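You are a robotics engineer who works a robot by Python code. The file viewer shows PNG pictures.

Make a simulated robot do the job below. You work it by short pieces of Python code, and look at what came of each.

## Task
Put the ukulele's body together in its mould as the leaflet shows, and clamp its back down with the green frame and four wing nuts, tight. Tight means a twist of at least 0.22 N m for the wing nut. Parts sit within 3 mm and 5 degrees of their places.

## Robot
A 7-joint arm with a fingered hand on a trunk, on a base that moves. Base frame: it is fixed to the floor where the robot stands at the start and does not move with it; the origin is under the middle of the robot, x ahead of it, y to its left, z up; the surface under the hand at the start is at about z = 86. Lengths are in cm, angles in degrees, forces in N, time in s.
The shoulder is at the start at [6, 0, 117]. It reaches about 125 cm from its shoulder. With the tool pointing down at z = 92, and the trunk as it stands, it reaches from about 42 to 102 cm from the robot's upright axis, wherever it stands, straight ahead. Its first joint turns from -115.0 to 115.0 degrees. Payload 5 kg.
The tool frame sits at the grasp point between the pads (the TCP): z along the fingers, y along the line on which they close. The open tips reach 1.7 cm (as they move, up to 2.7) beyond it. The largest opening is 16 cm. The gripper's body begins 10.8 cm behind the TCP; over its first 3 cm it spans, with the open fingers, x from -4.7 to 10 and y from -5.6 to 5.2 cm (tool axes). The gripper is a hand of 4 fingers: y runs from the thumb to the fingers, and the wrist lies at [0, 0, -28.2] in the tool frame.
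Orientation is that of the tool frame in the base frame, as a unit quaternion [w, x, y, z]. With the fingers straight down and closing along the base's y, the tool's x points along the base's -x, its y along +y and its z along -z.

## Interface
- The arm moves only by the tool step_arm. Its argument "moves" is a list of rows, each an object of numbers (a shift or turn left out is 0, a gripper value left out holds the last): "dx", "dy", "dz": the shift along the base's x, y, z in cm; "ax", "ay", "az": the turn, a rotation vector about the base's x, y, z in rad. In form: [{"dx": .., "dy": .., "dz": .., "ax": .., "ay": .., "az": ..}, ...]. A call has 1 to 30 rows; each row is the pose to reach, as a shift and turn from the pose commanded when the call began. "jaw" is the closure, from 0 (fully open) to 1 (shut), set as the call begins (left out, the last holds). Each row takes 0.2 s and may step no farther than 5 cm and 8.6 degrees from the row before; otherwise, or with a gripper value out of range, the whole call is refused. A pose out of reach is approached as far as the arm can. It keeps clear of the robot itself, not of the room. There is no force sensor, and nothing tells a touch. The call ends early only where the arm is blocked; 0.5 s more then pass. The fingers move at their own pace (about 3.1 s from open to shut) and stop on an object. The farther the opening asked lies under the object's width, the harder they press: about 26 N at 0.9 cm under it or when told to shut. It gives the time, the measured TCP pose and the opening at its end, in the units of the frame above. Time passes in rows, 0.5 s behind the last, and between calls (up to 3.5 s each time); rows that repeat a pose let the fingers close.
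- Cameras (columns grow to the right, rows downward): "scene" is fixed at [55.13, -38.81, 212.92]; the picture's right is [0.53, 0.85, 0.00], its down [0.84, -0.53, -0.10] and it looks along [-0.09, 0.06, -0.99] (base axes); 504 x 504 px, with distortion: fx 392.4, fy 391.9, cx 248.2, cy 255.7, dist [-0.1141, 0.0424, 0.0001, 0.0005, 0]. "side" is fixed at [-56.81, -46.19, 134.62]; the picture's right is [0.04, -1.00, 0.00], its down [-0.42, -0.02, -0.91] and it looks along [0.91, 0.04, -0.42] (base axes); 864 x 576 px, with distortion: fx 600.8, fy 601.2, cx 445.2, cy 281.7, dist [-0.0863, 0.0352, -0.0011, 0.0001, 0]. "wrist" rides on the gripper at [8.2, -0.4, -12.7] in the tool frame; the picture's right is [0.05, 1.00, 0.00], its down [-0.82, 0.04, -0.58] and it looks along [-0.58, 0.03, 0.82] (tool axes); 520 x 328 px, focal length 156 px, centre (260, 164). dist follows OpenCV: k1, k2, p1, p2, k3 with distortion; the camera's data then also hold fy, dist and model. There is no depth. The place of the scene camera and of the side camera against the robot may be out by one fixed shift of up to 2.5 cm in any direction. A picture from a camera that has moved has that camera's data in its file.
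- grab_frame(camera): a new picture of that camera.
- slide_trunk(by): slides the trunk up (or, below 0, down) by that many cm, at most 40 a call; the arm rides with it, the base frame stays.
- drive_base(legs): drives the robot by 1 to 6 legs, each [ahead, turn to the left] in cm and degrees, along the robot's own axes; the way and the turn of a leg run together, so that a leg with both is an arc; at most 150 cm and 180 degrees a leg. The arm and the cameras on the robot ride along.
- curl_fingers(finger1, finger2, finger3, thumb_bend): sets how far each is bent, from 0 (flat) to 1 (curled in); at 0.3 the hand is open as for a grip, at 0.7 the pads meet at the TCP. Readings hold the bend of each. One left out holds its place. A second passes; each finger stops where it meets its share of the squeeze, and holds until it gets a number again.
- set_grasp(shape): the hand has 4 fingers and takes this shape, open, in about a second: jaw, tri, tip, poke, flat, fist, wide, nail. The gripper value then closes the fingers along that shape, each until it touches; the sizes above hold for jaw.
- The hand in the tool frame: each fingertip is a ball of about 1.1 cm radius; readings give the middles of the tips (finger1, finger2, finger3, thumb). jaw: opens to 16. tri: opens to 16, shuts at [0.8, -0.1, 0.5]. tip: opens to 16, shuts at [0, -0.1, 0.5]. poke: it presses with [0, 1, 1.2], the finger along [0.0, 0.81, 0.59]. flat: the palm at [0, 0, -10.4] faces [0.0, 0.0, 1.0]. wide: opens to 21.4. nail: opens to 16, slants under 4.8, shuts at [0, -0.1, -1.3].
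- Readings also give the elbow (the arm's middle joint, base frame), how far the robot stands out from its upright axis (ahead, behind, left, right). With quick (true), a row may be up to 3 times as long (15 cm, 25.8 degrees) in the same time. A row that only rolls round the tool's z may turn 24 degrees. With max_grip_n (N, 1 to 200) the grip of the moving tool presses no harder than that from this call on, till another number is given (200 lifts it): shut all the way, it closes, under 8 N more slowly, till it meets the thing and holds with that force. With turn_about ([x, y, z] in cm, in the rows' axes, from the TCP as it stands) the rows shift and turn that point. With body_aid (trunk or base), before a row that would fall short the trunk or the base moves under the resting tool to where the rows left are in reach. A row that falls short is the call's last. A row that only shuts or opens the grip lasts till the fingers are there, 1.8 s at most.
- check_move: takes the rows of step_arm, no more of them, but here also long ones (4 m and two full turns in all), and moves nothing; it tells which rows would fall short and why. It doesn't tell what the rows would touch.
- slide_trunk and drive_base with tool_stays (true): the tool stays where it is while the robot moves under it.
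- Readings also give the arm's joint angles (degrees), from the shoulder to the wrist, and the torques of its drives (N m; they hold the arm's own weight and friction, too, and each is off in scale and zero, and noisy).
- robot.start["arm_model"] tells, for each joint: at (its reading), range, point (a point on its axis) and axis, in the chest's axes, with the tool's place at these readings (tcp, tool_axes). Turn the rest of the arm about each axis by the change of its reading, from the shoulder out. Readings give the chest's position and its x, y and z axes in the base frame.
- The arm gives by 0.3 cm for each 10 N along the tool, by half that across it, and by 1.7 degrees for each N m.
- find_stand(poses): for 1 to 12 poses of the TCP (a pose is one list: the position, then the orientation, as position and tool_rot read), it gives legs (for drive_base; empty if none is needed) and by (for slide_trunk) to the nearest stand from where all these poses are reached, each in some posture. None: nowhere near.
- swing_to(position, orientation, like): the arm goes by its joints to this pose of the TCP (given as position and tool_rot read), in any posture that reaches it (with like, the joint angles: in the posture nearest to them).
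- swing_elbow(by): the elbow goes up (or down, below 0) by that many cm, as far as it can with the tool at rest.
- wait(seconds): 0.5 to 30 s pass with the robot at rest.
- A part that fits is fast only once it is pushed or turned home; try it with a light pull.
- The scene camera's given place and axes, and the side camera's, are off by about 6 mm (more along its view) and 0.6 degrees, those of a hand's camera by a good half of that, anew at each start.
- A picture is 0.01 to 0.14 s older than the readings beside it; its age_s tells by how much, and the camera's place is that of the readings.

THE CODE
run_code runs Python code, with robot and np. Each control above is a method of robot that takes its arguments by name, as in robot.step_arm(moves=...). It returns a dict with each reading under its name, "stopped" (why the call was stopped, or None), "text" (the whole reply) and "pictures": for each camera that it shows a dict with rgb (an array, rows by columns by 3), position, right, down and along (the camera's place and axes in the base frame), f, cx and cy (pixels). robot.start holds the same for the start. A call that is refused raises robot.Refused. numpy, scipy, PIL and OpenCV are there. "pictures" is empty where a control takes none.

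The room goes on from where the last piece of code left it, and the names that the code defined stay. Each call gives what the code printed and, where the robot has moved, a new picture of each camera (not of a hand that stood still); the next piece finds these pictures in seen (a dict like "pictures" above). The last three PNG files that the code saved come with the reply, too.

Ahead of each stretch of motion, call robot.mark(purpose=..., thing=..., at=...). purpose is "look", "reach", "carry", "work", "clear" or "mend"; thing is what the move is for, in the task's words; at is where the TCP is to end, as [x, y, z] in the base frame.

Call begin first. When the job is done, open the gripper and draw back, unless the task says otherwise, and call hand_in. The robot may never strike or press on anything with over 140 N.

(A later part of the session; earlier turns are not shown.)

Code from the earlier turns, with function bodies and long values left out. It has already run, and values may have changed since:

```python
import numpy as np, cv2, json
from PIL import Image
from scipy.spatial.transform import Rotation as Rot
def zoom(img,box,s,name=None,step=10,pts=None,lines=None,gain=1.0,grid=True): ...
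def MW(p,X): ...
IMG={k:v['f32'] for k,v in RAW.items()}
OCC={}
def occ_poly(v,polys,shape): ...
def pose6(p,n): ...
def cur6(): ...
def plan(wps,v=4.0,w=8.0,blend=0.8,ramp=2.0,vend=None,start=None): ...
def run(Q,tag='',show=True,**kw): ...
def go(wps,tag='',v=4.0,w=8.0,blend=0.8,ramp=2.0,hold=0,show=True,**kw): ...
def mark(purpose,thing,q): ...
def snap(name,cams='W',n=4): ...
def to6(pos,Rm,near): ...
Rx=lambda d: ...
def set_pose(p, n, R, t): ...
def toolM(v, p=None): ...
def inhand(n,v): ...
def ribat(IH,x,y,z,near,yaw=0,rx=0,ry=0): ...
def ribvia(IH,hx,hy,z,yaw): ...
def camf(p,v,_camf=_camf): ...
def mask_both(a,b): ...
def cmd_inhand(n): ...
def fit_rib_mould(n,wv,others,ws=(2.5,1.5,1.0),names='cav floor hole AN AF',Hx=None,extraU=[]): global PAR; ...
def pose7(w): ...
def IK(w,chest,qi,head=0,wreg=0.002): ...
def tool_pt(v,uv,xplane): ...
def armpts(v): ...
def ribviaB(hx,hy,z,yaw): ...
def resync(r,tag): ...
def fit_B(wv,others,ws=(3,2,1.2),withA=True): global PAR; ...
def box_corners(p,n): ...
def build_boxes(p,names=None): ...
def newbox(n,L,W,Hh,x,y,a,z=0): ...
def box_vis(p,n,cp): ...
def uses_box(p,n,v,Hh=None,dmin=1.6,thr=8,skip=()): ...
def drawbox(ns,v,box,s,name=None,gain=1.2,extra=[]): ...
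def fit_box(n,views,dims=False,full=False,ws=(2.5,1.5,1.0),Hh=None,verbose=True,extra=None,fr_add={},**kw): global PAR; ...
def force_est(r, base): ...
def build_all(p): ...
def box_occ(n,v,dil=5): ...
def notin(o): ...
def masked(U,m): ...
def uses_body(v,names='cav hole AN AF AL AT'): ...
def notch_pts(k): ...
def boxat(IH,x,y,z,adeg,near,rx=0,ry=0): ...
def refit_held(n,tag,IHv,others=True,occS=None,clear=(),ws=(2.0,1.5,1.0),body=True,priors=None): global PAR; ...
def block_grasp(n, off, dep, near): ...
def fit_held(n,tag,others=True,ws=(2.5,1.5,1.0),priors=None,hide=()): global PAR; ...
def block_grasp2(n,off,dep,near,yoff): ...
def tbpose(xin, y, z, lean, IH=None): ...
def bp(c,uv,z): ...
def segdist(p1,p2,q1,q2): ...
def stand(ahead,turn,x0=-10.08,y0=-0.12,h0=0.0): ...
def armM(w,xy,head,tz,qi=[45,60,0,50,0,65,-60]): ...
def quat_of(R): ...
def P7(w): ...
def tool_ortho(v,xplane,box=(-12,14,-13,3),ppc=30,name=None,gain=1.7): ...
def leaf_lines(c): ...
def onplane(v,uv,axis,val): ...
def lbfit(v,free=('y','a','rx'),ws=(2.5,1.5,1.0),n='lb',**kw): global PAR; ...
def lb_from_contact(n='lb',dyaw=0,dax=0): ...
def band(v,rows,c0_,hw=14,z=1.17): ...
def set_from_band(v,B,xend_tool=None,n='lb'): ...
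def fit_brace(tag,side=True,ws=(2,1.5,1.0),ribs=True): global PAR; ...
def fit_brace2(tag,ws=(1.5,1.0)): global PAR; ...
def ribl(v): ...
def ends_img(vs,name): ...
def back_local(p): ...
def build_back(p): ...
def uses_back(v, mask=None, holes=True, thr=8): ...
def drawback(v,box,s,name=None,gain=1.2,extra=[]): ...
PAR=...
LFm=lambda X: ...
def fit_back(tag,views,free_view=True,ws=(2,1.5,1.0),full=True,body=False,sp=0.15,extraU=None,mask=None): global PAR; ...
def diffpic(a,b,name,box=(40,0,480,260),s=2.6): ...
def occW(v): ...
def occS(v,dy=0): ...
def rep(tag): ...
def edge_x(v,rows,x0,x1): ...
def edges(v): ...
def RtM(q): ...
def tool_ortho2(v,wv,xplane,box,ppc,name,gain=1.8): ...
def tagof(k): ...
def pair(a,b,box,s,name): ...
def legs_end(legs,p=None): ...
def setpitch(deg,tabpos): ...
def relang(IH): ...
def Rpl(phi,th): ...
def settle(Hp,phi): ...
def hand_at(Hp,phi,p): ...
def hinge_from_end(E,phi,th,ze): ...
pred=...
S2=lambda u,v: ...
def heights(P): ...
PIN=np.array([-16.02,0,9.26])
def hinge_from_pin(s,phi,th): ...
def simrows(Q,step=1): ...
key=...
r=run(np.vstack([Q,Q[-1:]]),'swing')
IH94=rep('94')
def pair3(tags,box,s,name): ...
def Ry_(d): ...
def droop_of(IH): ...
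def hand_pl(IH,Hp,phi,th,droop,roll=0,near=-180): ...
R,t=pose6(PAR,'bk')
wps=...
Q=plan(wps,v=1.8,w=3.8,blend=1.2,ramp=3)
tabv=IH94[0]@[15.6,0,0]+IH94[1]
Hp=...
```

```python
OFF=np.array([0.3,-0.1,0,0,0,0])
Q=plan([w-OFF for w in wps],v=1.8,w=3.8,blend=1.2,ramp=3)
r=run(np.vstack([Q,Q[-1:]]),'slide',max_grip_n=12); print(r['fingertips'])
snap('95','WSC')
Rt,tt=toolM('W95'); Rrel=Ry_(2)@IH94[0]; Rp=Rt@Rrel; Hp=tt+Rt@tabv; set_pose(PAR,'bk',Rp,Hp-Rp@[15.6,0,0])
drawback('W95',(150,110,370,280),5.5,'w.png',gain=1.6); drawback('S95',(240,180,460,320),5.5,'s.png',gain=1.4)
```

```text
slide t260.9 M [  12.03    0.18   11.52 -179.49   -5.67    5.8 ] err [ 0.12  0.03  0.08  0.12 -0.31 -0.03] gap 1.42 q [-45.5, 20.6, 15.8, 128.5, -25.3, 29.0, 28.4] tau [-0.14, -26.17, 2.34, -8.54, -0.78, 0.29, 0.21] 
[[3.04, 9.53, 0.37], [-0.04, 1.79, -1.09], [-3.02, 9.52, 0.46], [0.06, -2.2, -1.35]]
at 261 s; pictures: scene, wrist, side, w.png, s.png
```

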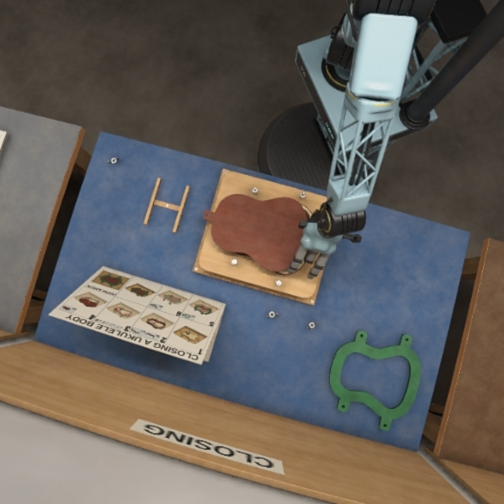

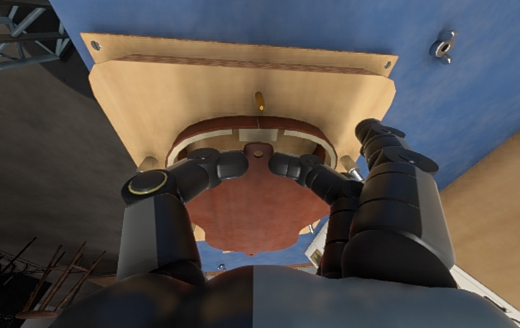

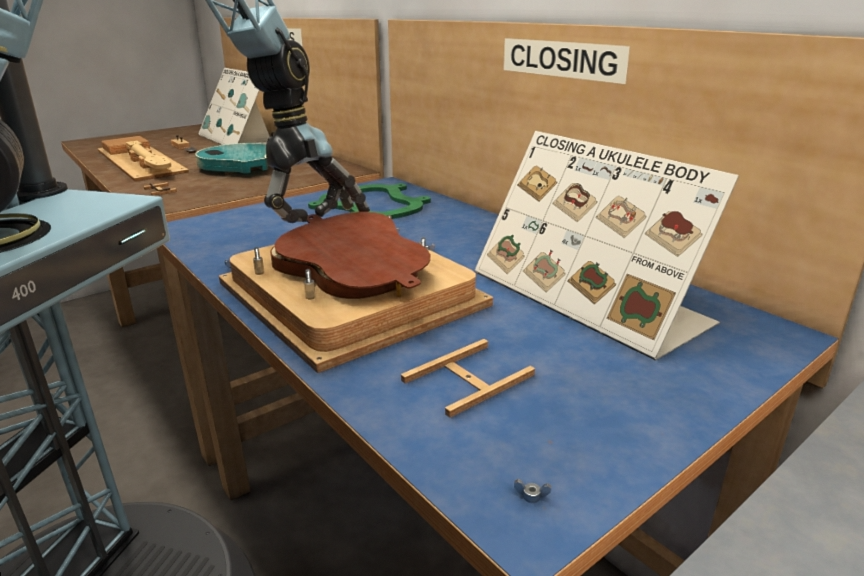

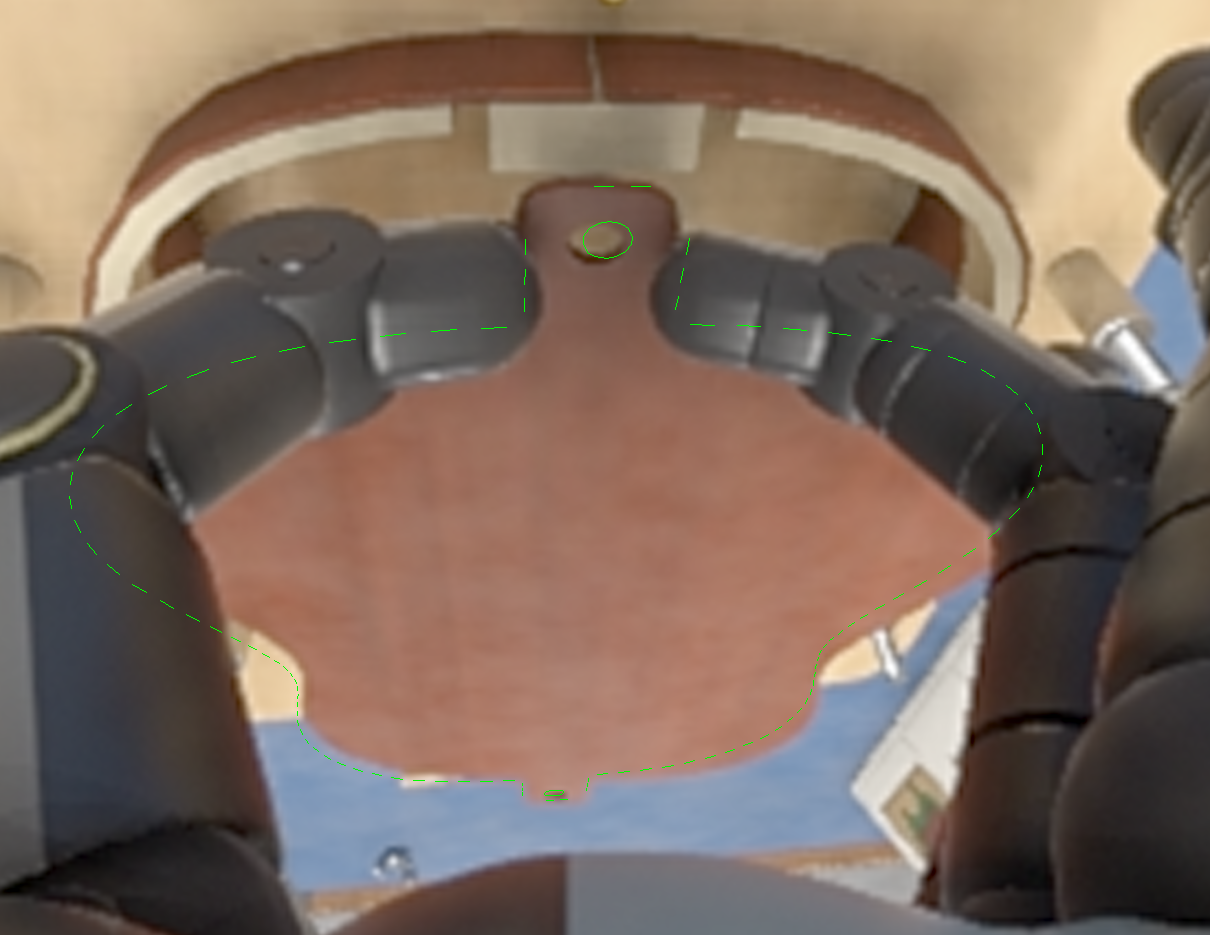

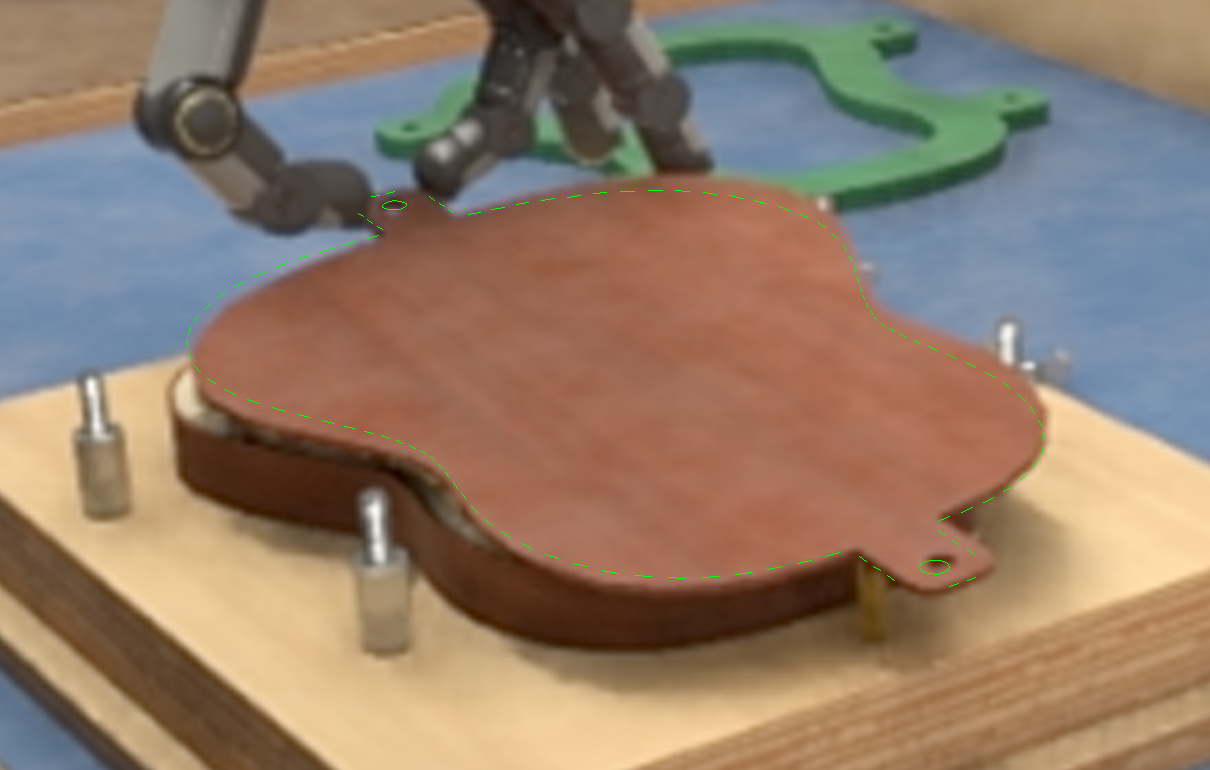

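```python
R,t=pose6(PAR,'bk'); Hp=R@[15.6,0,0]+t; R=R@Rot.from_rotvec([np.radians(-3.5),0,0]).as_matrix(); set_pose(PAR,'bk',R,Hp-R@[15.6,0,0])
OCC['W95']=OCC['W90']; occ_poly('S95',[[(262,150),(372,150),(372,214),(345,214),(325,219),(306,224),(280,226),(262,210)]],IMG['S95'].shape)
occ_poly('C95',[[(283,272),(296,243),(300,222),(322,200),(370,200),(366,245),(340,250),(322,282)]],IMG['C95'].shape)
m=fit_back('95','WSC',ws=(4,3,2,1.5,1)); IH95=rep('95'); print(relang(IH95))
R,t=pose6(PAR,'bk'); print('pin in plate',(R.T@(PIN-t)).round(2))
drawback('C95',(195,180,335,290),8,'c.png',gain=1.4); drawback('S95',(370,255,440,305),16,'s.png',gain=1.6)
```

```text
{'bkx': (-3.341, 0.013), 'bky': (0.076, 0.008), 'bka': (0.005, 0.001), 'bkz': (10.698, 0.01), 'bkrx': (-0.057, 0.001), 'bkry': (-0.066, 0.001), 'W95dx': (0.141, 0.044), 'W95dy': (0.025, 0.043), 'W95dz': (0.054, 0.039), 'W95rx': (0.004, 0.001), 'W95ry': (0.002, 0.002), 'W95rz': (0.005, 0.001)}
95 pose [-3.34  0.08 10.7 ] yaw 0.30 rx -3.27 ry -3.77 in hand [-15.37  -0.21   2.54]
    tail [12.62  0.19 11.75] [ 0.39  0.01 -0.18]
    neck [-19.31  -0.04   9.65] [-31.13  -0.44   5.27]
    thumb side [-5.47  8.42 10.08] [-17.37  -8.61   2.58]
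    f2 [-5.41 -8.3  11.04] [-17.5    8.12   3.22]
    f1 [-2.41 -8.8  11.26] [-14.55   8.69   2.73]
    f3 [-8.4  -8.85 10.87] [-20.46   8.61   3.75]
('droop 9.8 yaw 0.8 roll -2.2 tab', array([ 0.  ,  0.01, -0.12]))
pin in plate [-12.75   0.05  -0.6 ]
at 261 s; pictures: c.png, s.png
```

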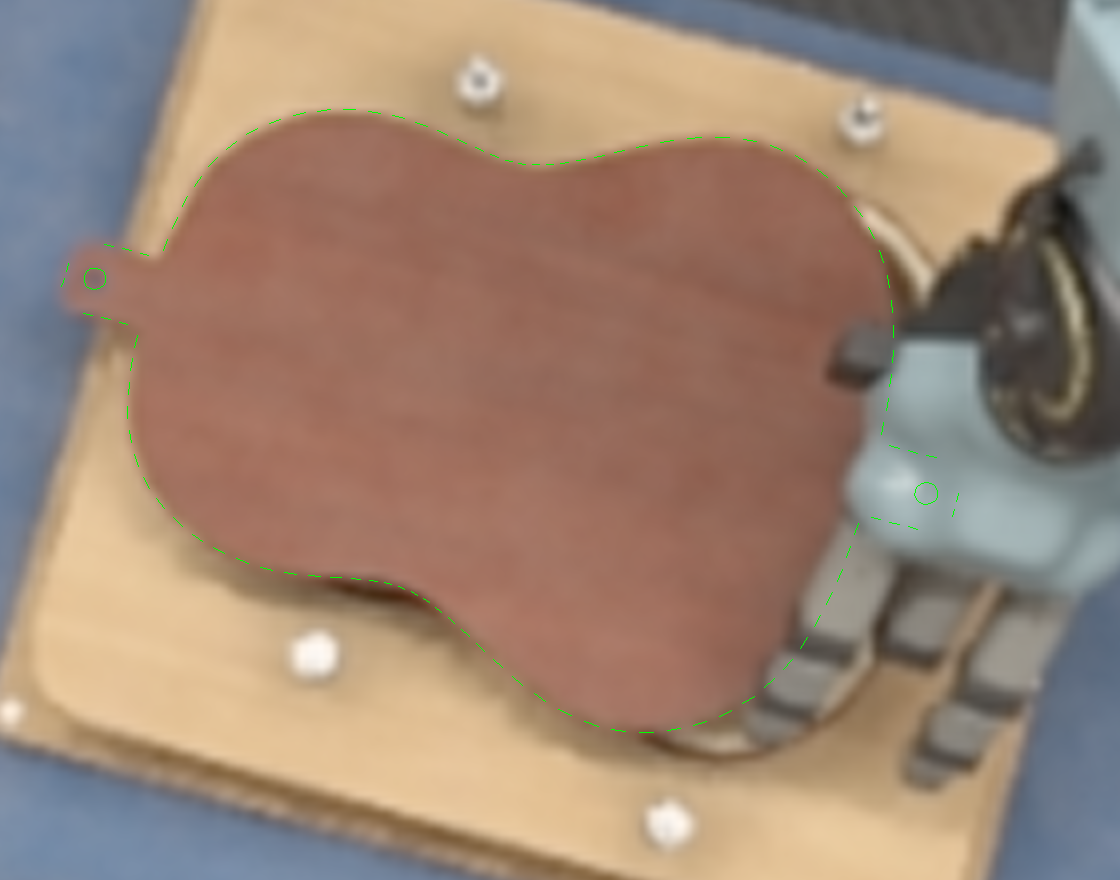

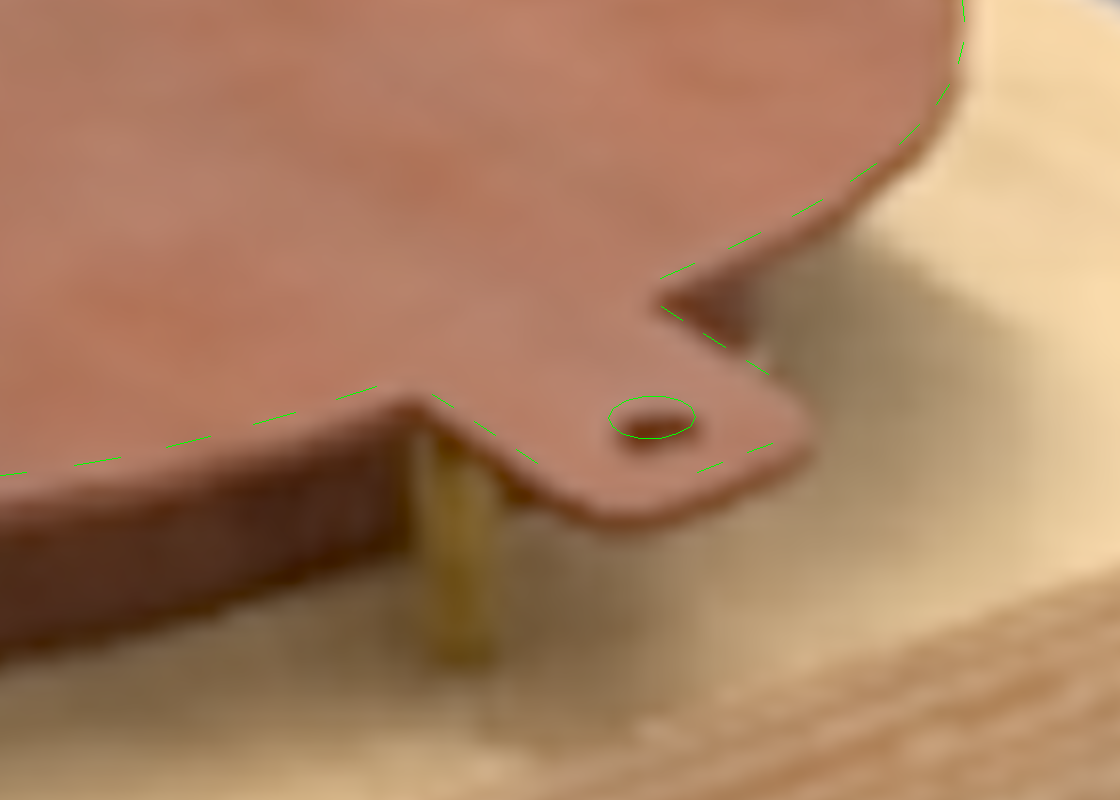

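```python
def off_of(tag):
    Rt,tt=toolM('W'+tag); return to6(tt,Rt,cur6()[3])-cur6()
OFF=off_of('95'); print(OFF.round(2))
tgt=hand_pl(IH95,[15.52,0.02,10.65],0.03,1.7,5.5,-0.5)-OFF; print(tgt.round(2),cur6().round(2))
mark('carry','back',[15.6,0,8.4])
r=go([tgt],'to hole',v=0.7,w=1.6,hold=2); print(r['fingertips'])
snap('96','WSC')
def pred2(tag,IH,droop):
    Rt,tt=toolM('W'+tag); Rp=Rt@Ry_(droop-droop_of(IH))@IH[0]; Hp=tt+Rt@(IH[0]@[15.6,0,0]+IH[1]); set_pose(PAR,'bk',Rp,Hp-Rp@[15.6,0,0])
pred2('96',IH95,7.3)
drawback('W96',(200,110,320,190),10,'w.png',gain=1.7); drawback('S96',(360,250,430,300),16,'s.png',gain=1.6)
```

```text
[ 0.3   0.03  0.17  0.18 -0.1   0.2 ]
[  15.21   -0.01   10.37 -179.51   -2.54    3.6 ] [  11.91    0.15   11.44 -179.61   -5.36    5.83]
to hole t263.2 M [  15.24    0.06   10.42 -179.57   -2.7     3.58] err [ 0.03  0.07  0.05 -0.06 -0.15 -0.02] gap 0.01 q [-45.6, 23.2, 18.4, 126.3, -21.8, 31.3, 27.4] tau [-0.5, -26.75, 3.03, -7.32, -0.72, 0.25, 0.15] 
[[3.01, 12.41, -1.46], [-0.07, 0.77, -1.11], [-2.97, 12.37, -1.47], [-0.07, -1.23, -1.42]]
at 263 s; pictures: scene, wrist, side, w.png, s.png
```

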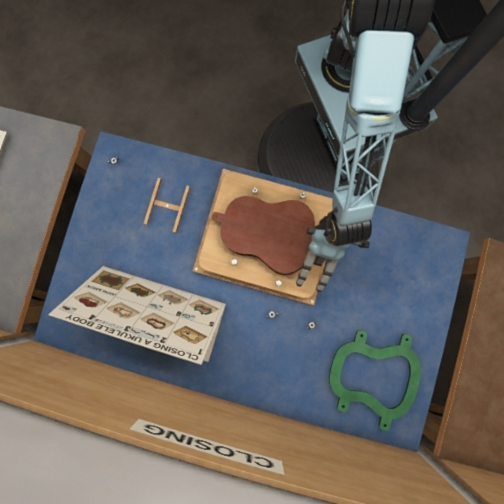

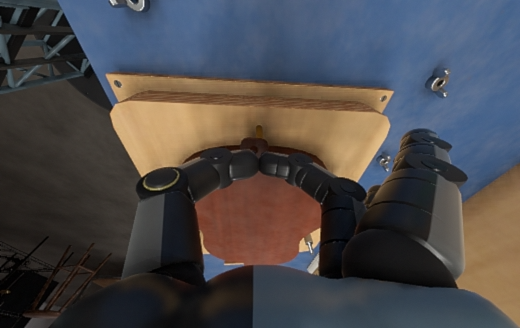

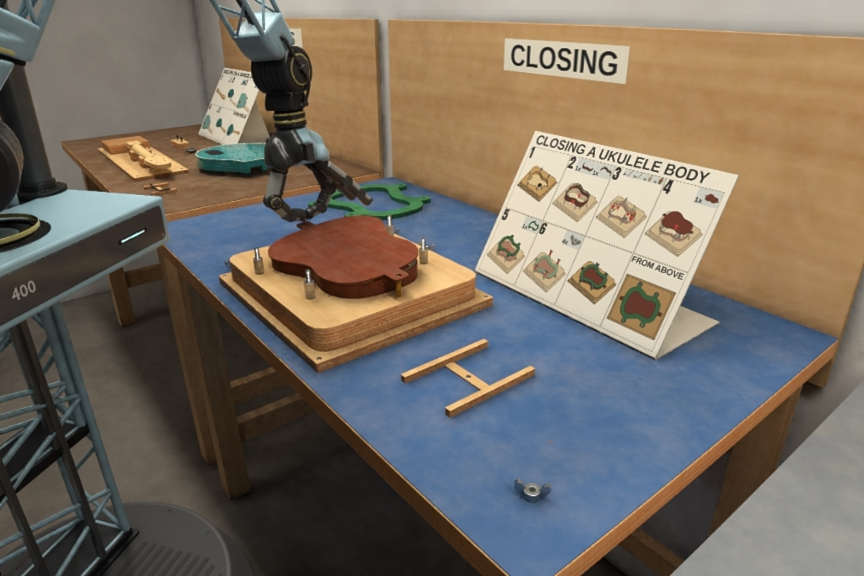

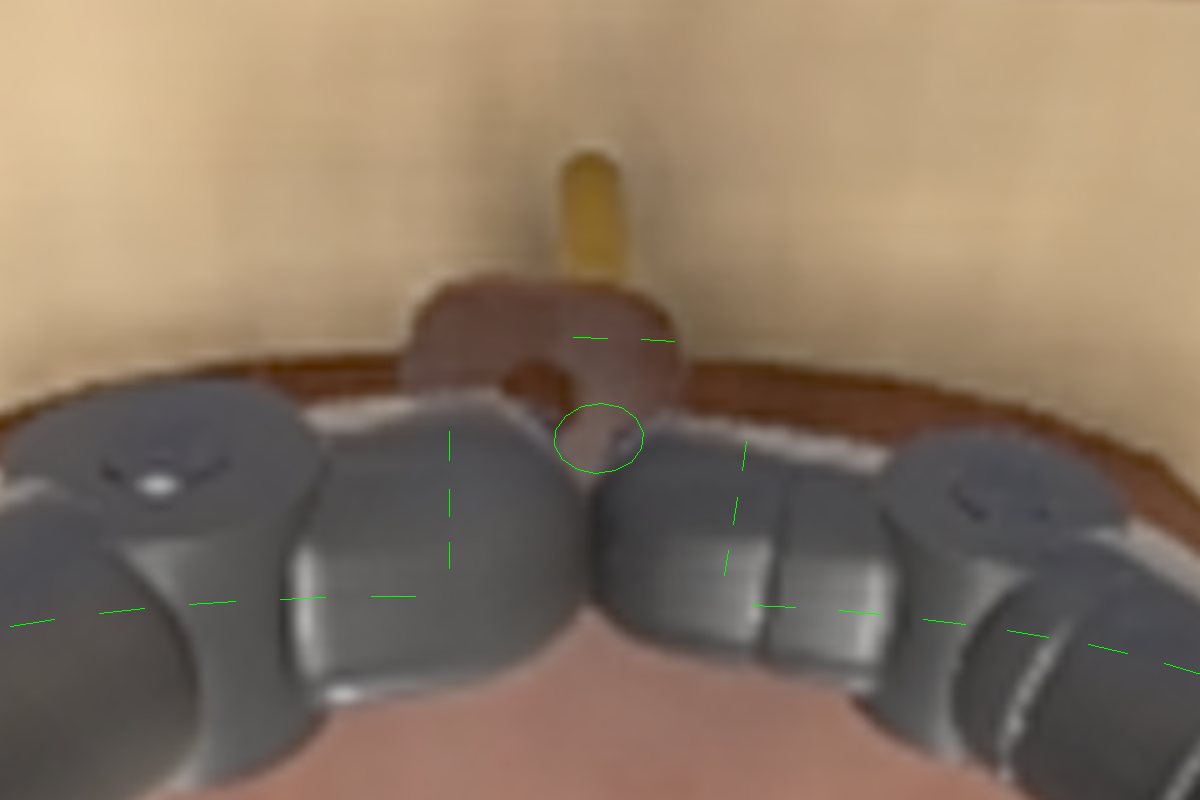

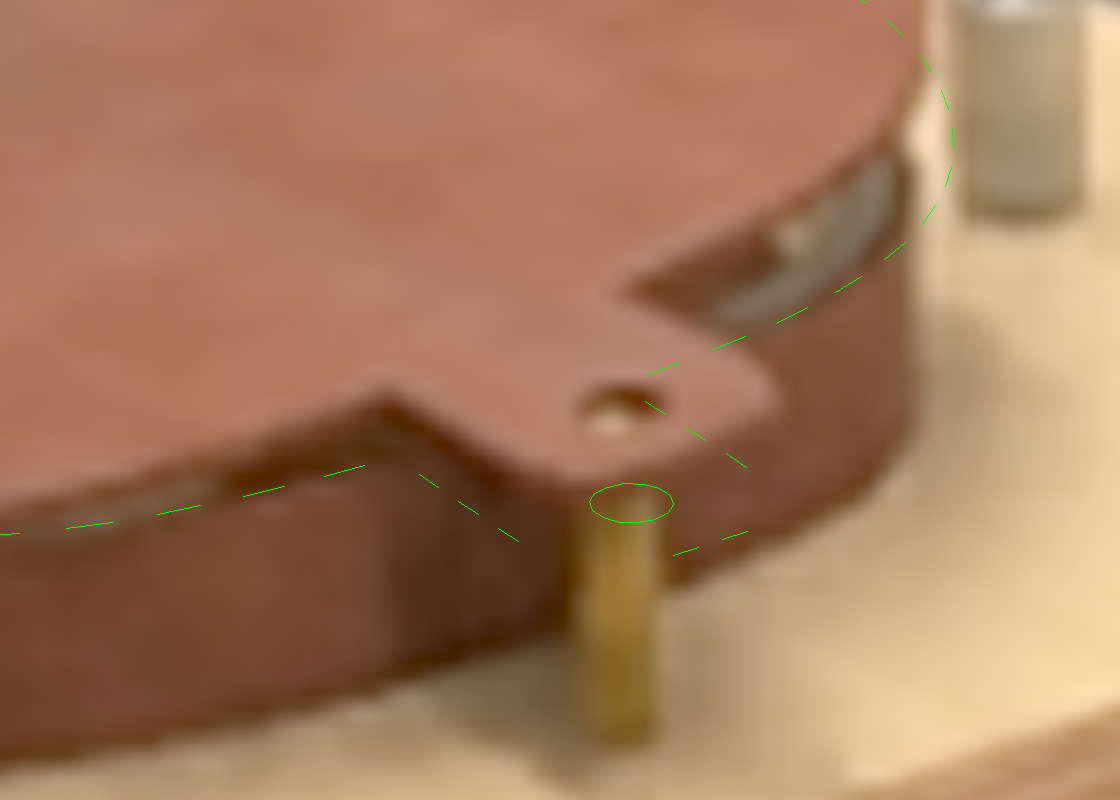

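```python
PAR.update(bkx=0.0,bky=0.3,bkz=9.5,bka=np.radians(1.0),bkrx=np.radians(-5),bkry=0.0,bth=0.12)
occ_poly('W96',[[(100,328),(125,175),(175,163),(195,147),(262,147),(262,180),(225,190),(200,205),(207,270),(207,328)],[(315,328),(318,205),(290,187),(258,177),(258,151),(320,152),(372,175),(400,125),(470,125),(470,328)],[(0,328),(0,262),(520,262),(520,328)]],IMG['W96'].shape)
occ_poly('S96',[[(262,150),(375,150),(375,208),(330,212),(325,219),(306,223),(280,224),(262,210)]],IMG['S96'].shape)
occ_poly('C96',[[(295,285),(303,250),(305,228),(330,205),(372,205),(372,250),(345,262),(332,295)]],IMG['C96'].shape)
def mouldU(v,names=('AT','AN','AF','BT')):
    om=lambda X,uv:(OCC[v][np.clip(uv[:,1].round().astype(int),0,327),np.clip(uv[:,0].round().astype(int),0,519)]==0)&(uv[:,1]<145)
    return [(n,v,om,dict(thr=8)) for n in names]
m=fit_back('96','WSC',ws=(4,3,2,1.5,1),extraU=lambda:mouldU('W96'))
R,t=pose6(PAR,'bk'); print('holes',(R@[-16.02,0,0]+t).round(2),(R@[16.02,0,0]+t).round(2),np.degrees([PAR['bka'],PAR['bkrx'],PAR['bkry']]).round(2)); print(off_of('96').round(2))
def pinlines(v,xs=(-16.02,16.02)):
    c=camf(PAR,v); a=np.linspace(0,2*np.pi,13); L=[]
    for x in xs:
        for z in(5.77,9.26): L.append((c.proj(MW(PAR,np.c_[x+0.3*np.cos(a),0.3*np.sin(a),0*a+z])),(0,255,255)))
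    return L
drawback('W96',(225,115,295,170),17,'w.png',gain=1.8,extra=pinlines('W96',(16.02,))); drawback('S96',(380,262,420,302),24,'s.png',gain=1.6,extra=pinlines('S96')); drawback('S96',(250,205,440,305),6.4,'c.png',gain=1.6,extra=pinlines('S96'))
```

```text
{'bkx': (-0.446, 0.012), 'bky': (0.398, 0.007), 'bka': (0.01, 0.001), 'bkz': (9.697, 0.007), 'bkrx': (-0.097, 0.001), 'bkry': (0.006, 0.001), 'W96dx': (0.092, 0.025), 'W96dy': (0.107, 0.029), 'W96dz': (0.096, 0.028), 'W96rx': (0.001, 0.001), 'W96ry': (0.0, 0.001), 'W96rz': (-0.001, 0.001)}
holes [-16.46   0.25   9.79] [15.57  0.55  9.61] [ 0.55 -5.57  0.32]
[ 0.15  0.09  0.15  0.03 -0.16  0.09]
at 263 s; pictures: w.png, s.png, c.png
```

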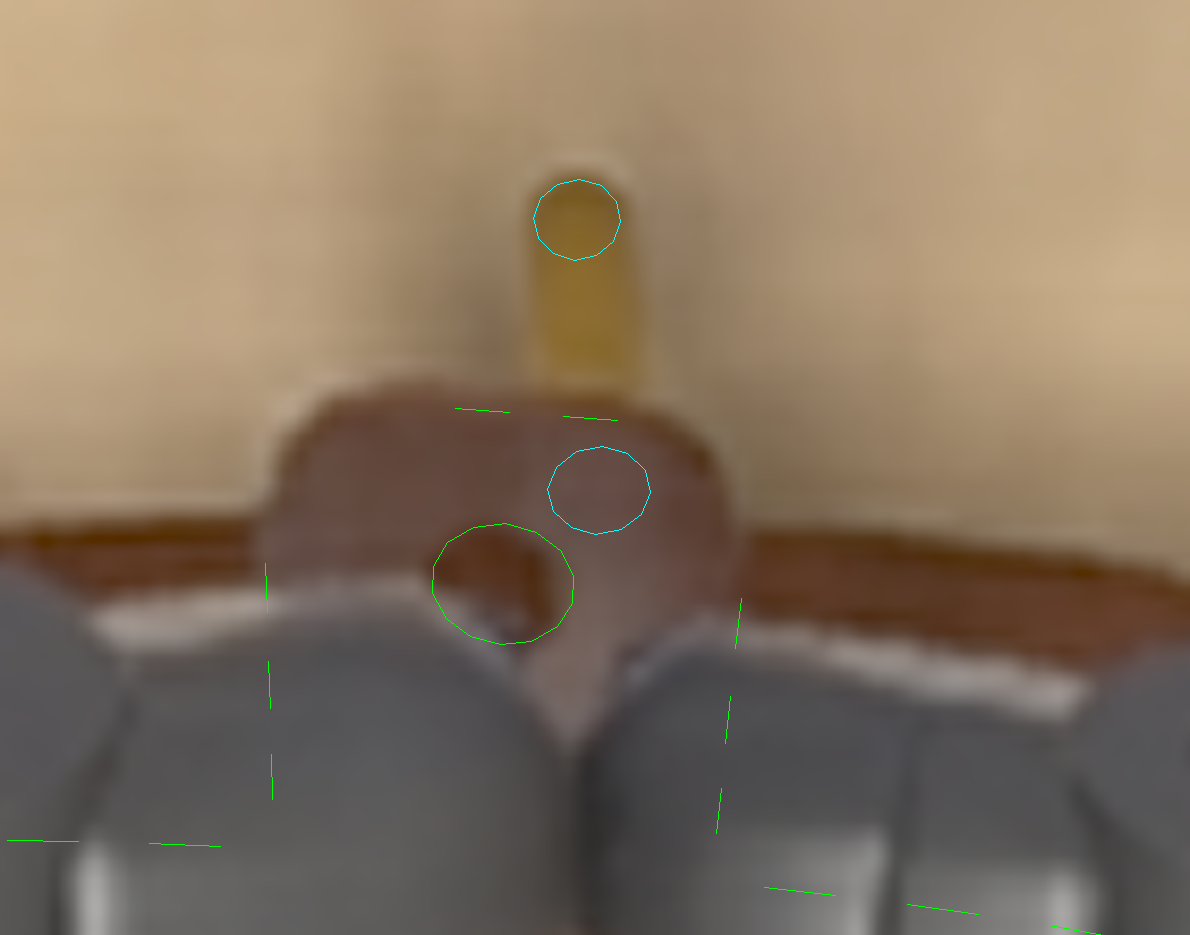

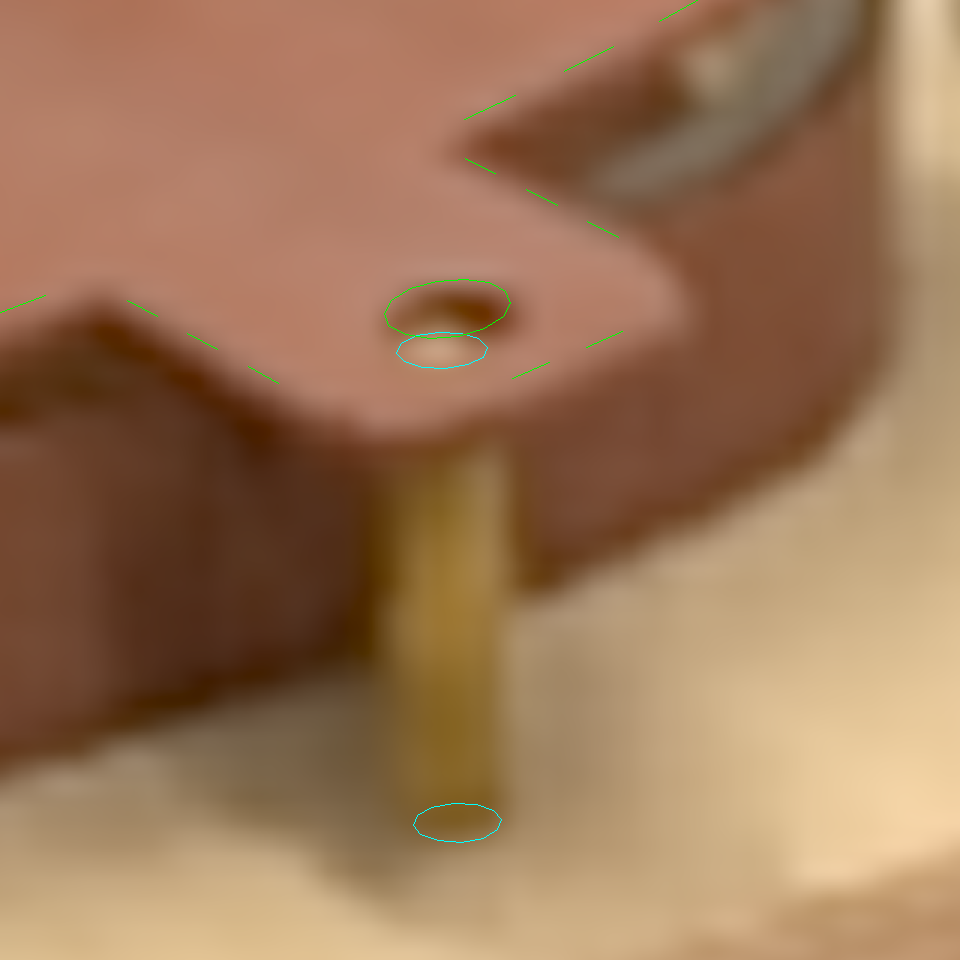

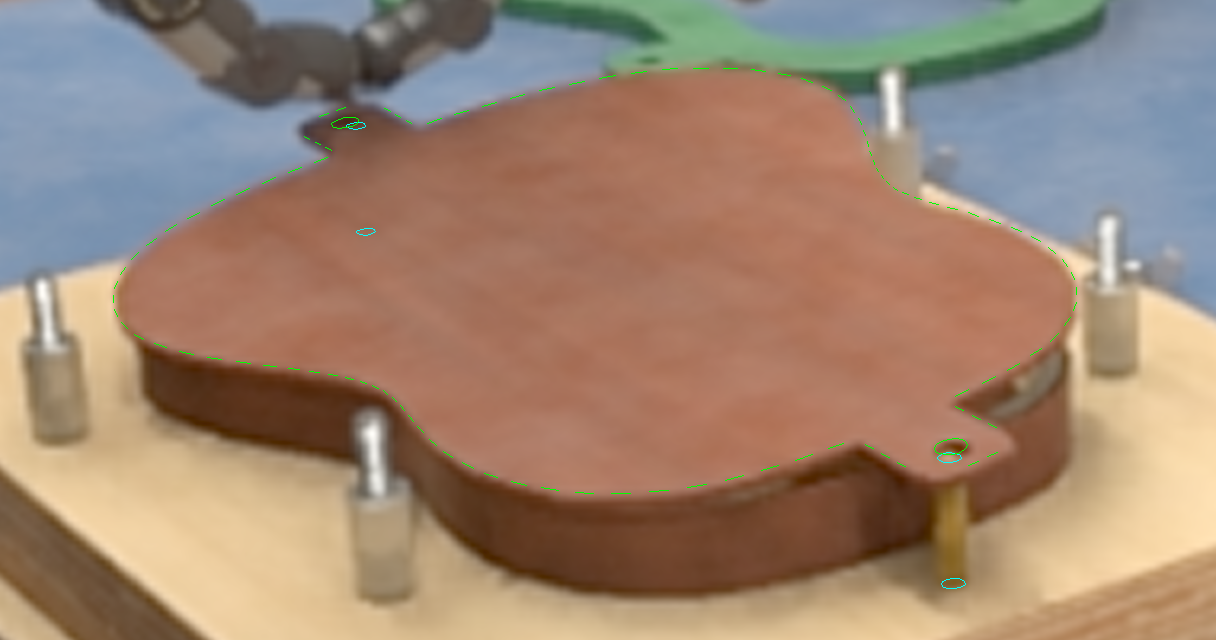

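```python
OFF=off_of('96'); R,t=pose6(PAR,'bk'); tab=R@[15.62,0,0]+t; tab[2]-=0.04
Rt=R@Ry_(0)@np.diag([1,-1,-1.]); qp=to6(tab-Rt@[0,-0.13,-0.62],Rt,-180)-OFF; print(qp.round(2))
mark('mend','back',qp)
q0=cur6(); qh=qp.copy(); qh[2]=q0[2]+0.1
Q=np.array([q0+(qh-q0)*f for f in (0.2,0.6,1)]+[qh+(qp-qh)*f for f in (0.15,0.5,0.85,1,1,1)])
r=run(Q,'regrip',jaw=0.80); print(r['fingertips'])
snap('97','WS')
drawback('W97',(215,120,305,195),13,'w.png',gain=1.8,extra=pinlines('W97',(16.02,))); drawback('S97',(250,185,440,305),6.4,'s.png',gain=1.6,extra=pinlines('S97'))
```

```text
[  15.02    0.26    8.81 -179.48   -5.42    0.18]
regrip t265.1 M [  15.27    0.18    8.78 -179.68   -5.26    0.02] err [ 0.25 -0.08 -0.04 -0.2   0.16 -0.16] gap 3.1 q [-43.0, 23.8, 19.2, 128.9, -20.4, 24.5, 25.1] tau [-0.61, -27.25, 3.18, -8.15, -0.78, 0.05, 0.18] 
[[3.06, 12.52, -1.48], [0.0, 2.6, -1.2], [-2.99, 12.49, -1.55], [-0.01, -2.93, -1.4]]
at 265 s; pictures: scene, wrist, side, w.png, s.png
```

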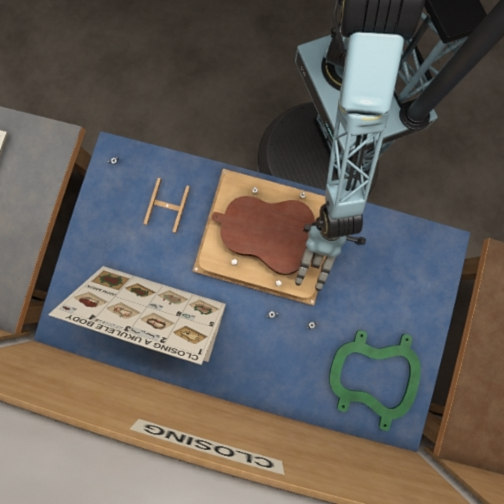

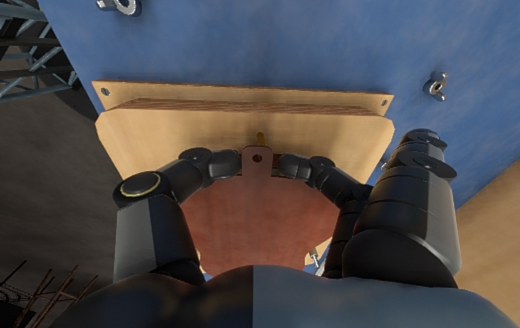

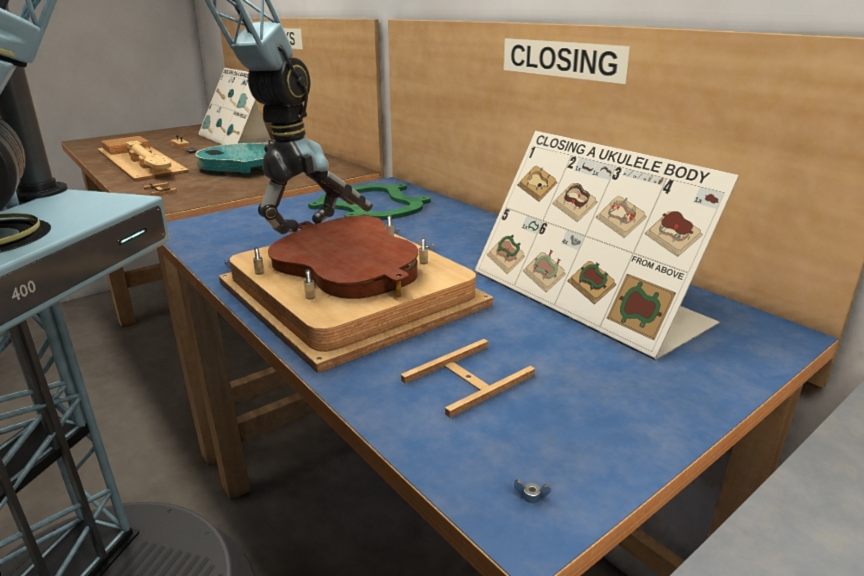

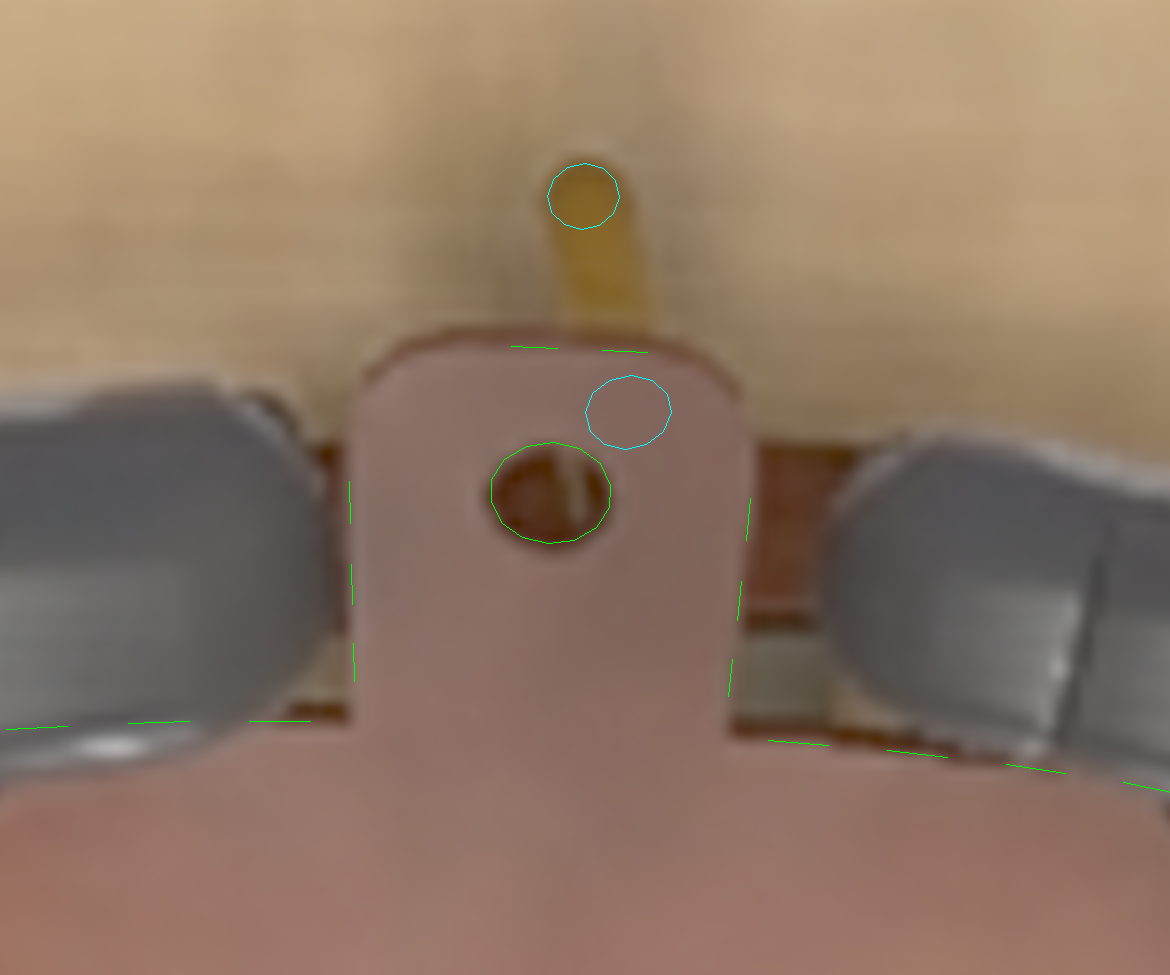

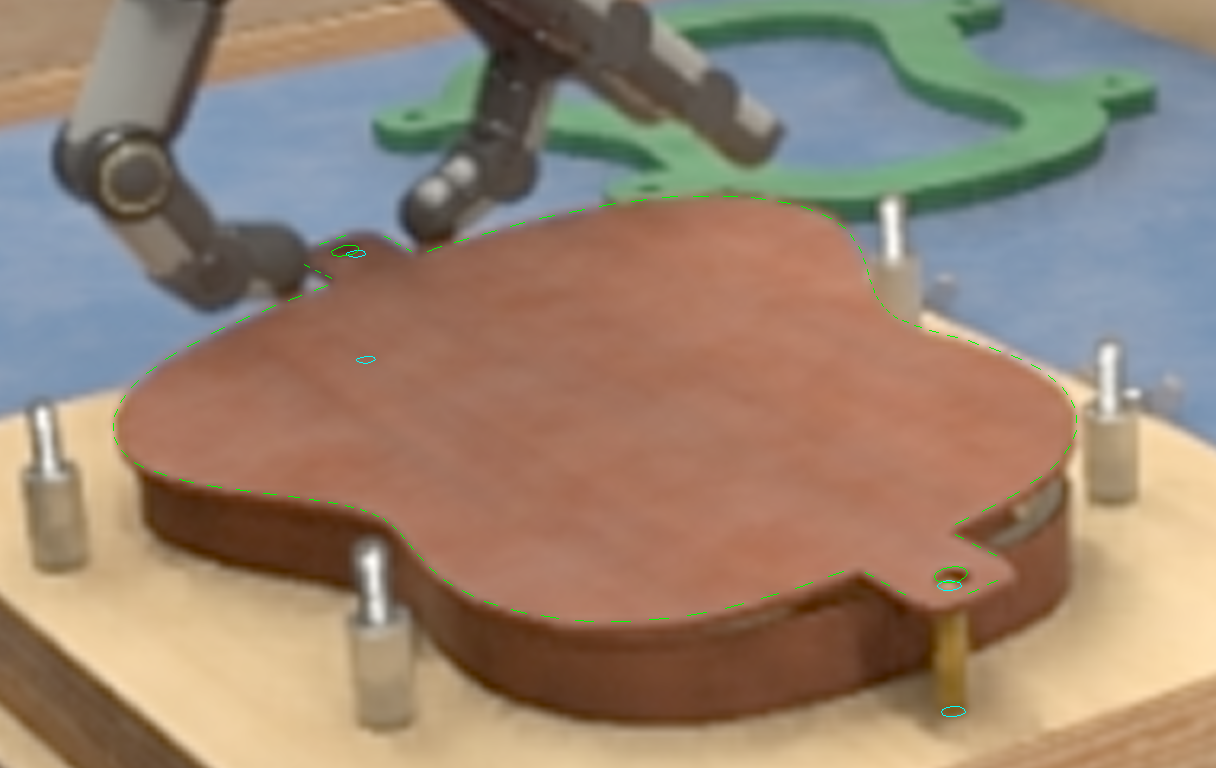

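```python
q=cur6().copy()
r=run(np.array([q]*4),'shut tab',jaw=1.0,max_grip_n=6); print(r['fingertips'])
snap('98','WSC')
def fitb(tag,ws=(3,2,1.5,1)):
    OCC['W'+tag]=OCC['W90']; OCC['C'+tag]=OCC['C96']
    occ_poly('S'+tag,[[(255,150),(380,150),(380,213),(330,216),(320,224),(302,232),(280,236),(255,215)]],IMG['S96'].shape)
    m=fit_back(tag,'WSC',ws=ws,extraU=lambda:mouldU('W'+tag))
    R,t=pose6(PAR,'bk'); print('holes',(R@[-16.02,0,0]+t).round(2),(R@[16.02,0,0]+t).round(2),np.degrees([PAR['bka'],PAR['bkrx'],PAR['bkry']]).round(2),'off',off_of(tag).round(2),relang(inhand('bk','W'+tag)))
    drawback('W'+tag,(225,120,295,180),15,'w.png',gain=1.8,extra=pinlines('W'+tag,(16.02,))); drawback('S'+tag,(375,262,425,302),20,'s.png',gain=1.6,extra=pinlines('S'+tag))
fitb('98')
```

```text
shut tab t267.0 M [  15.06    0.36    8.86 -179.68   -5.26    0.02] err [ 0.03  0.1   0.04 -0.2   0.16 -0.16] gap 2.22 q [-42.9, 23.7, 19.2, 128.9, -20.4, 24.6, 25.1] tau [-0.76, -25.65, 2.0, -6.82, -0.62, 0.09, 0.08] 
[[2.97, 10.9, -0.27], [0.06, 2.09, -1.24], [-3.01, 10.36, 0.01], [-0.04, -2.43, -1.42]]
{'bkx': (-0.471, 0.011), 'bky': (0.335, 0.008), 'bka': (0.005, 0.001), 'bkz': (9.725, 0.007), 'bkrx': (-0.097, 0.001), 'bkry': (0.004, 0.001), 'W98dx': (0.031, 0.035), 'W98dy': (0.002, 0.043), 'W98dz': (0.052, 0.024), 'W98rx': (0.001, 0.001), 'W98ry': (-0.0, 0.002), 'W98rz': (0.0, 0.001)}
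holes [-16.49   0.26   9.78] [15.55  0.41  9.67] [ 0.28 -5.53  0.21] off [ 0.23  0.01  0.17 -0.16  0.06 -0.14] ('droop -0.1 yaw 0.1 roll 0.2 tab', array([-0.13, -0.07, -0.69]))
at 267 s; pictures: scene, wrist, side, w.png, s.png
```

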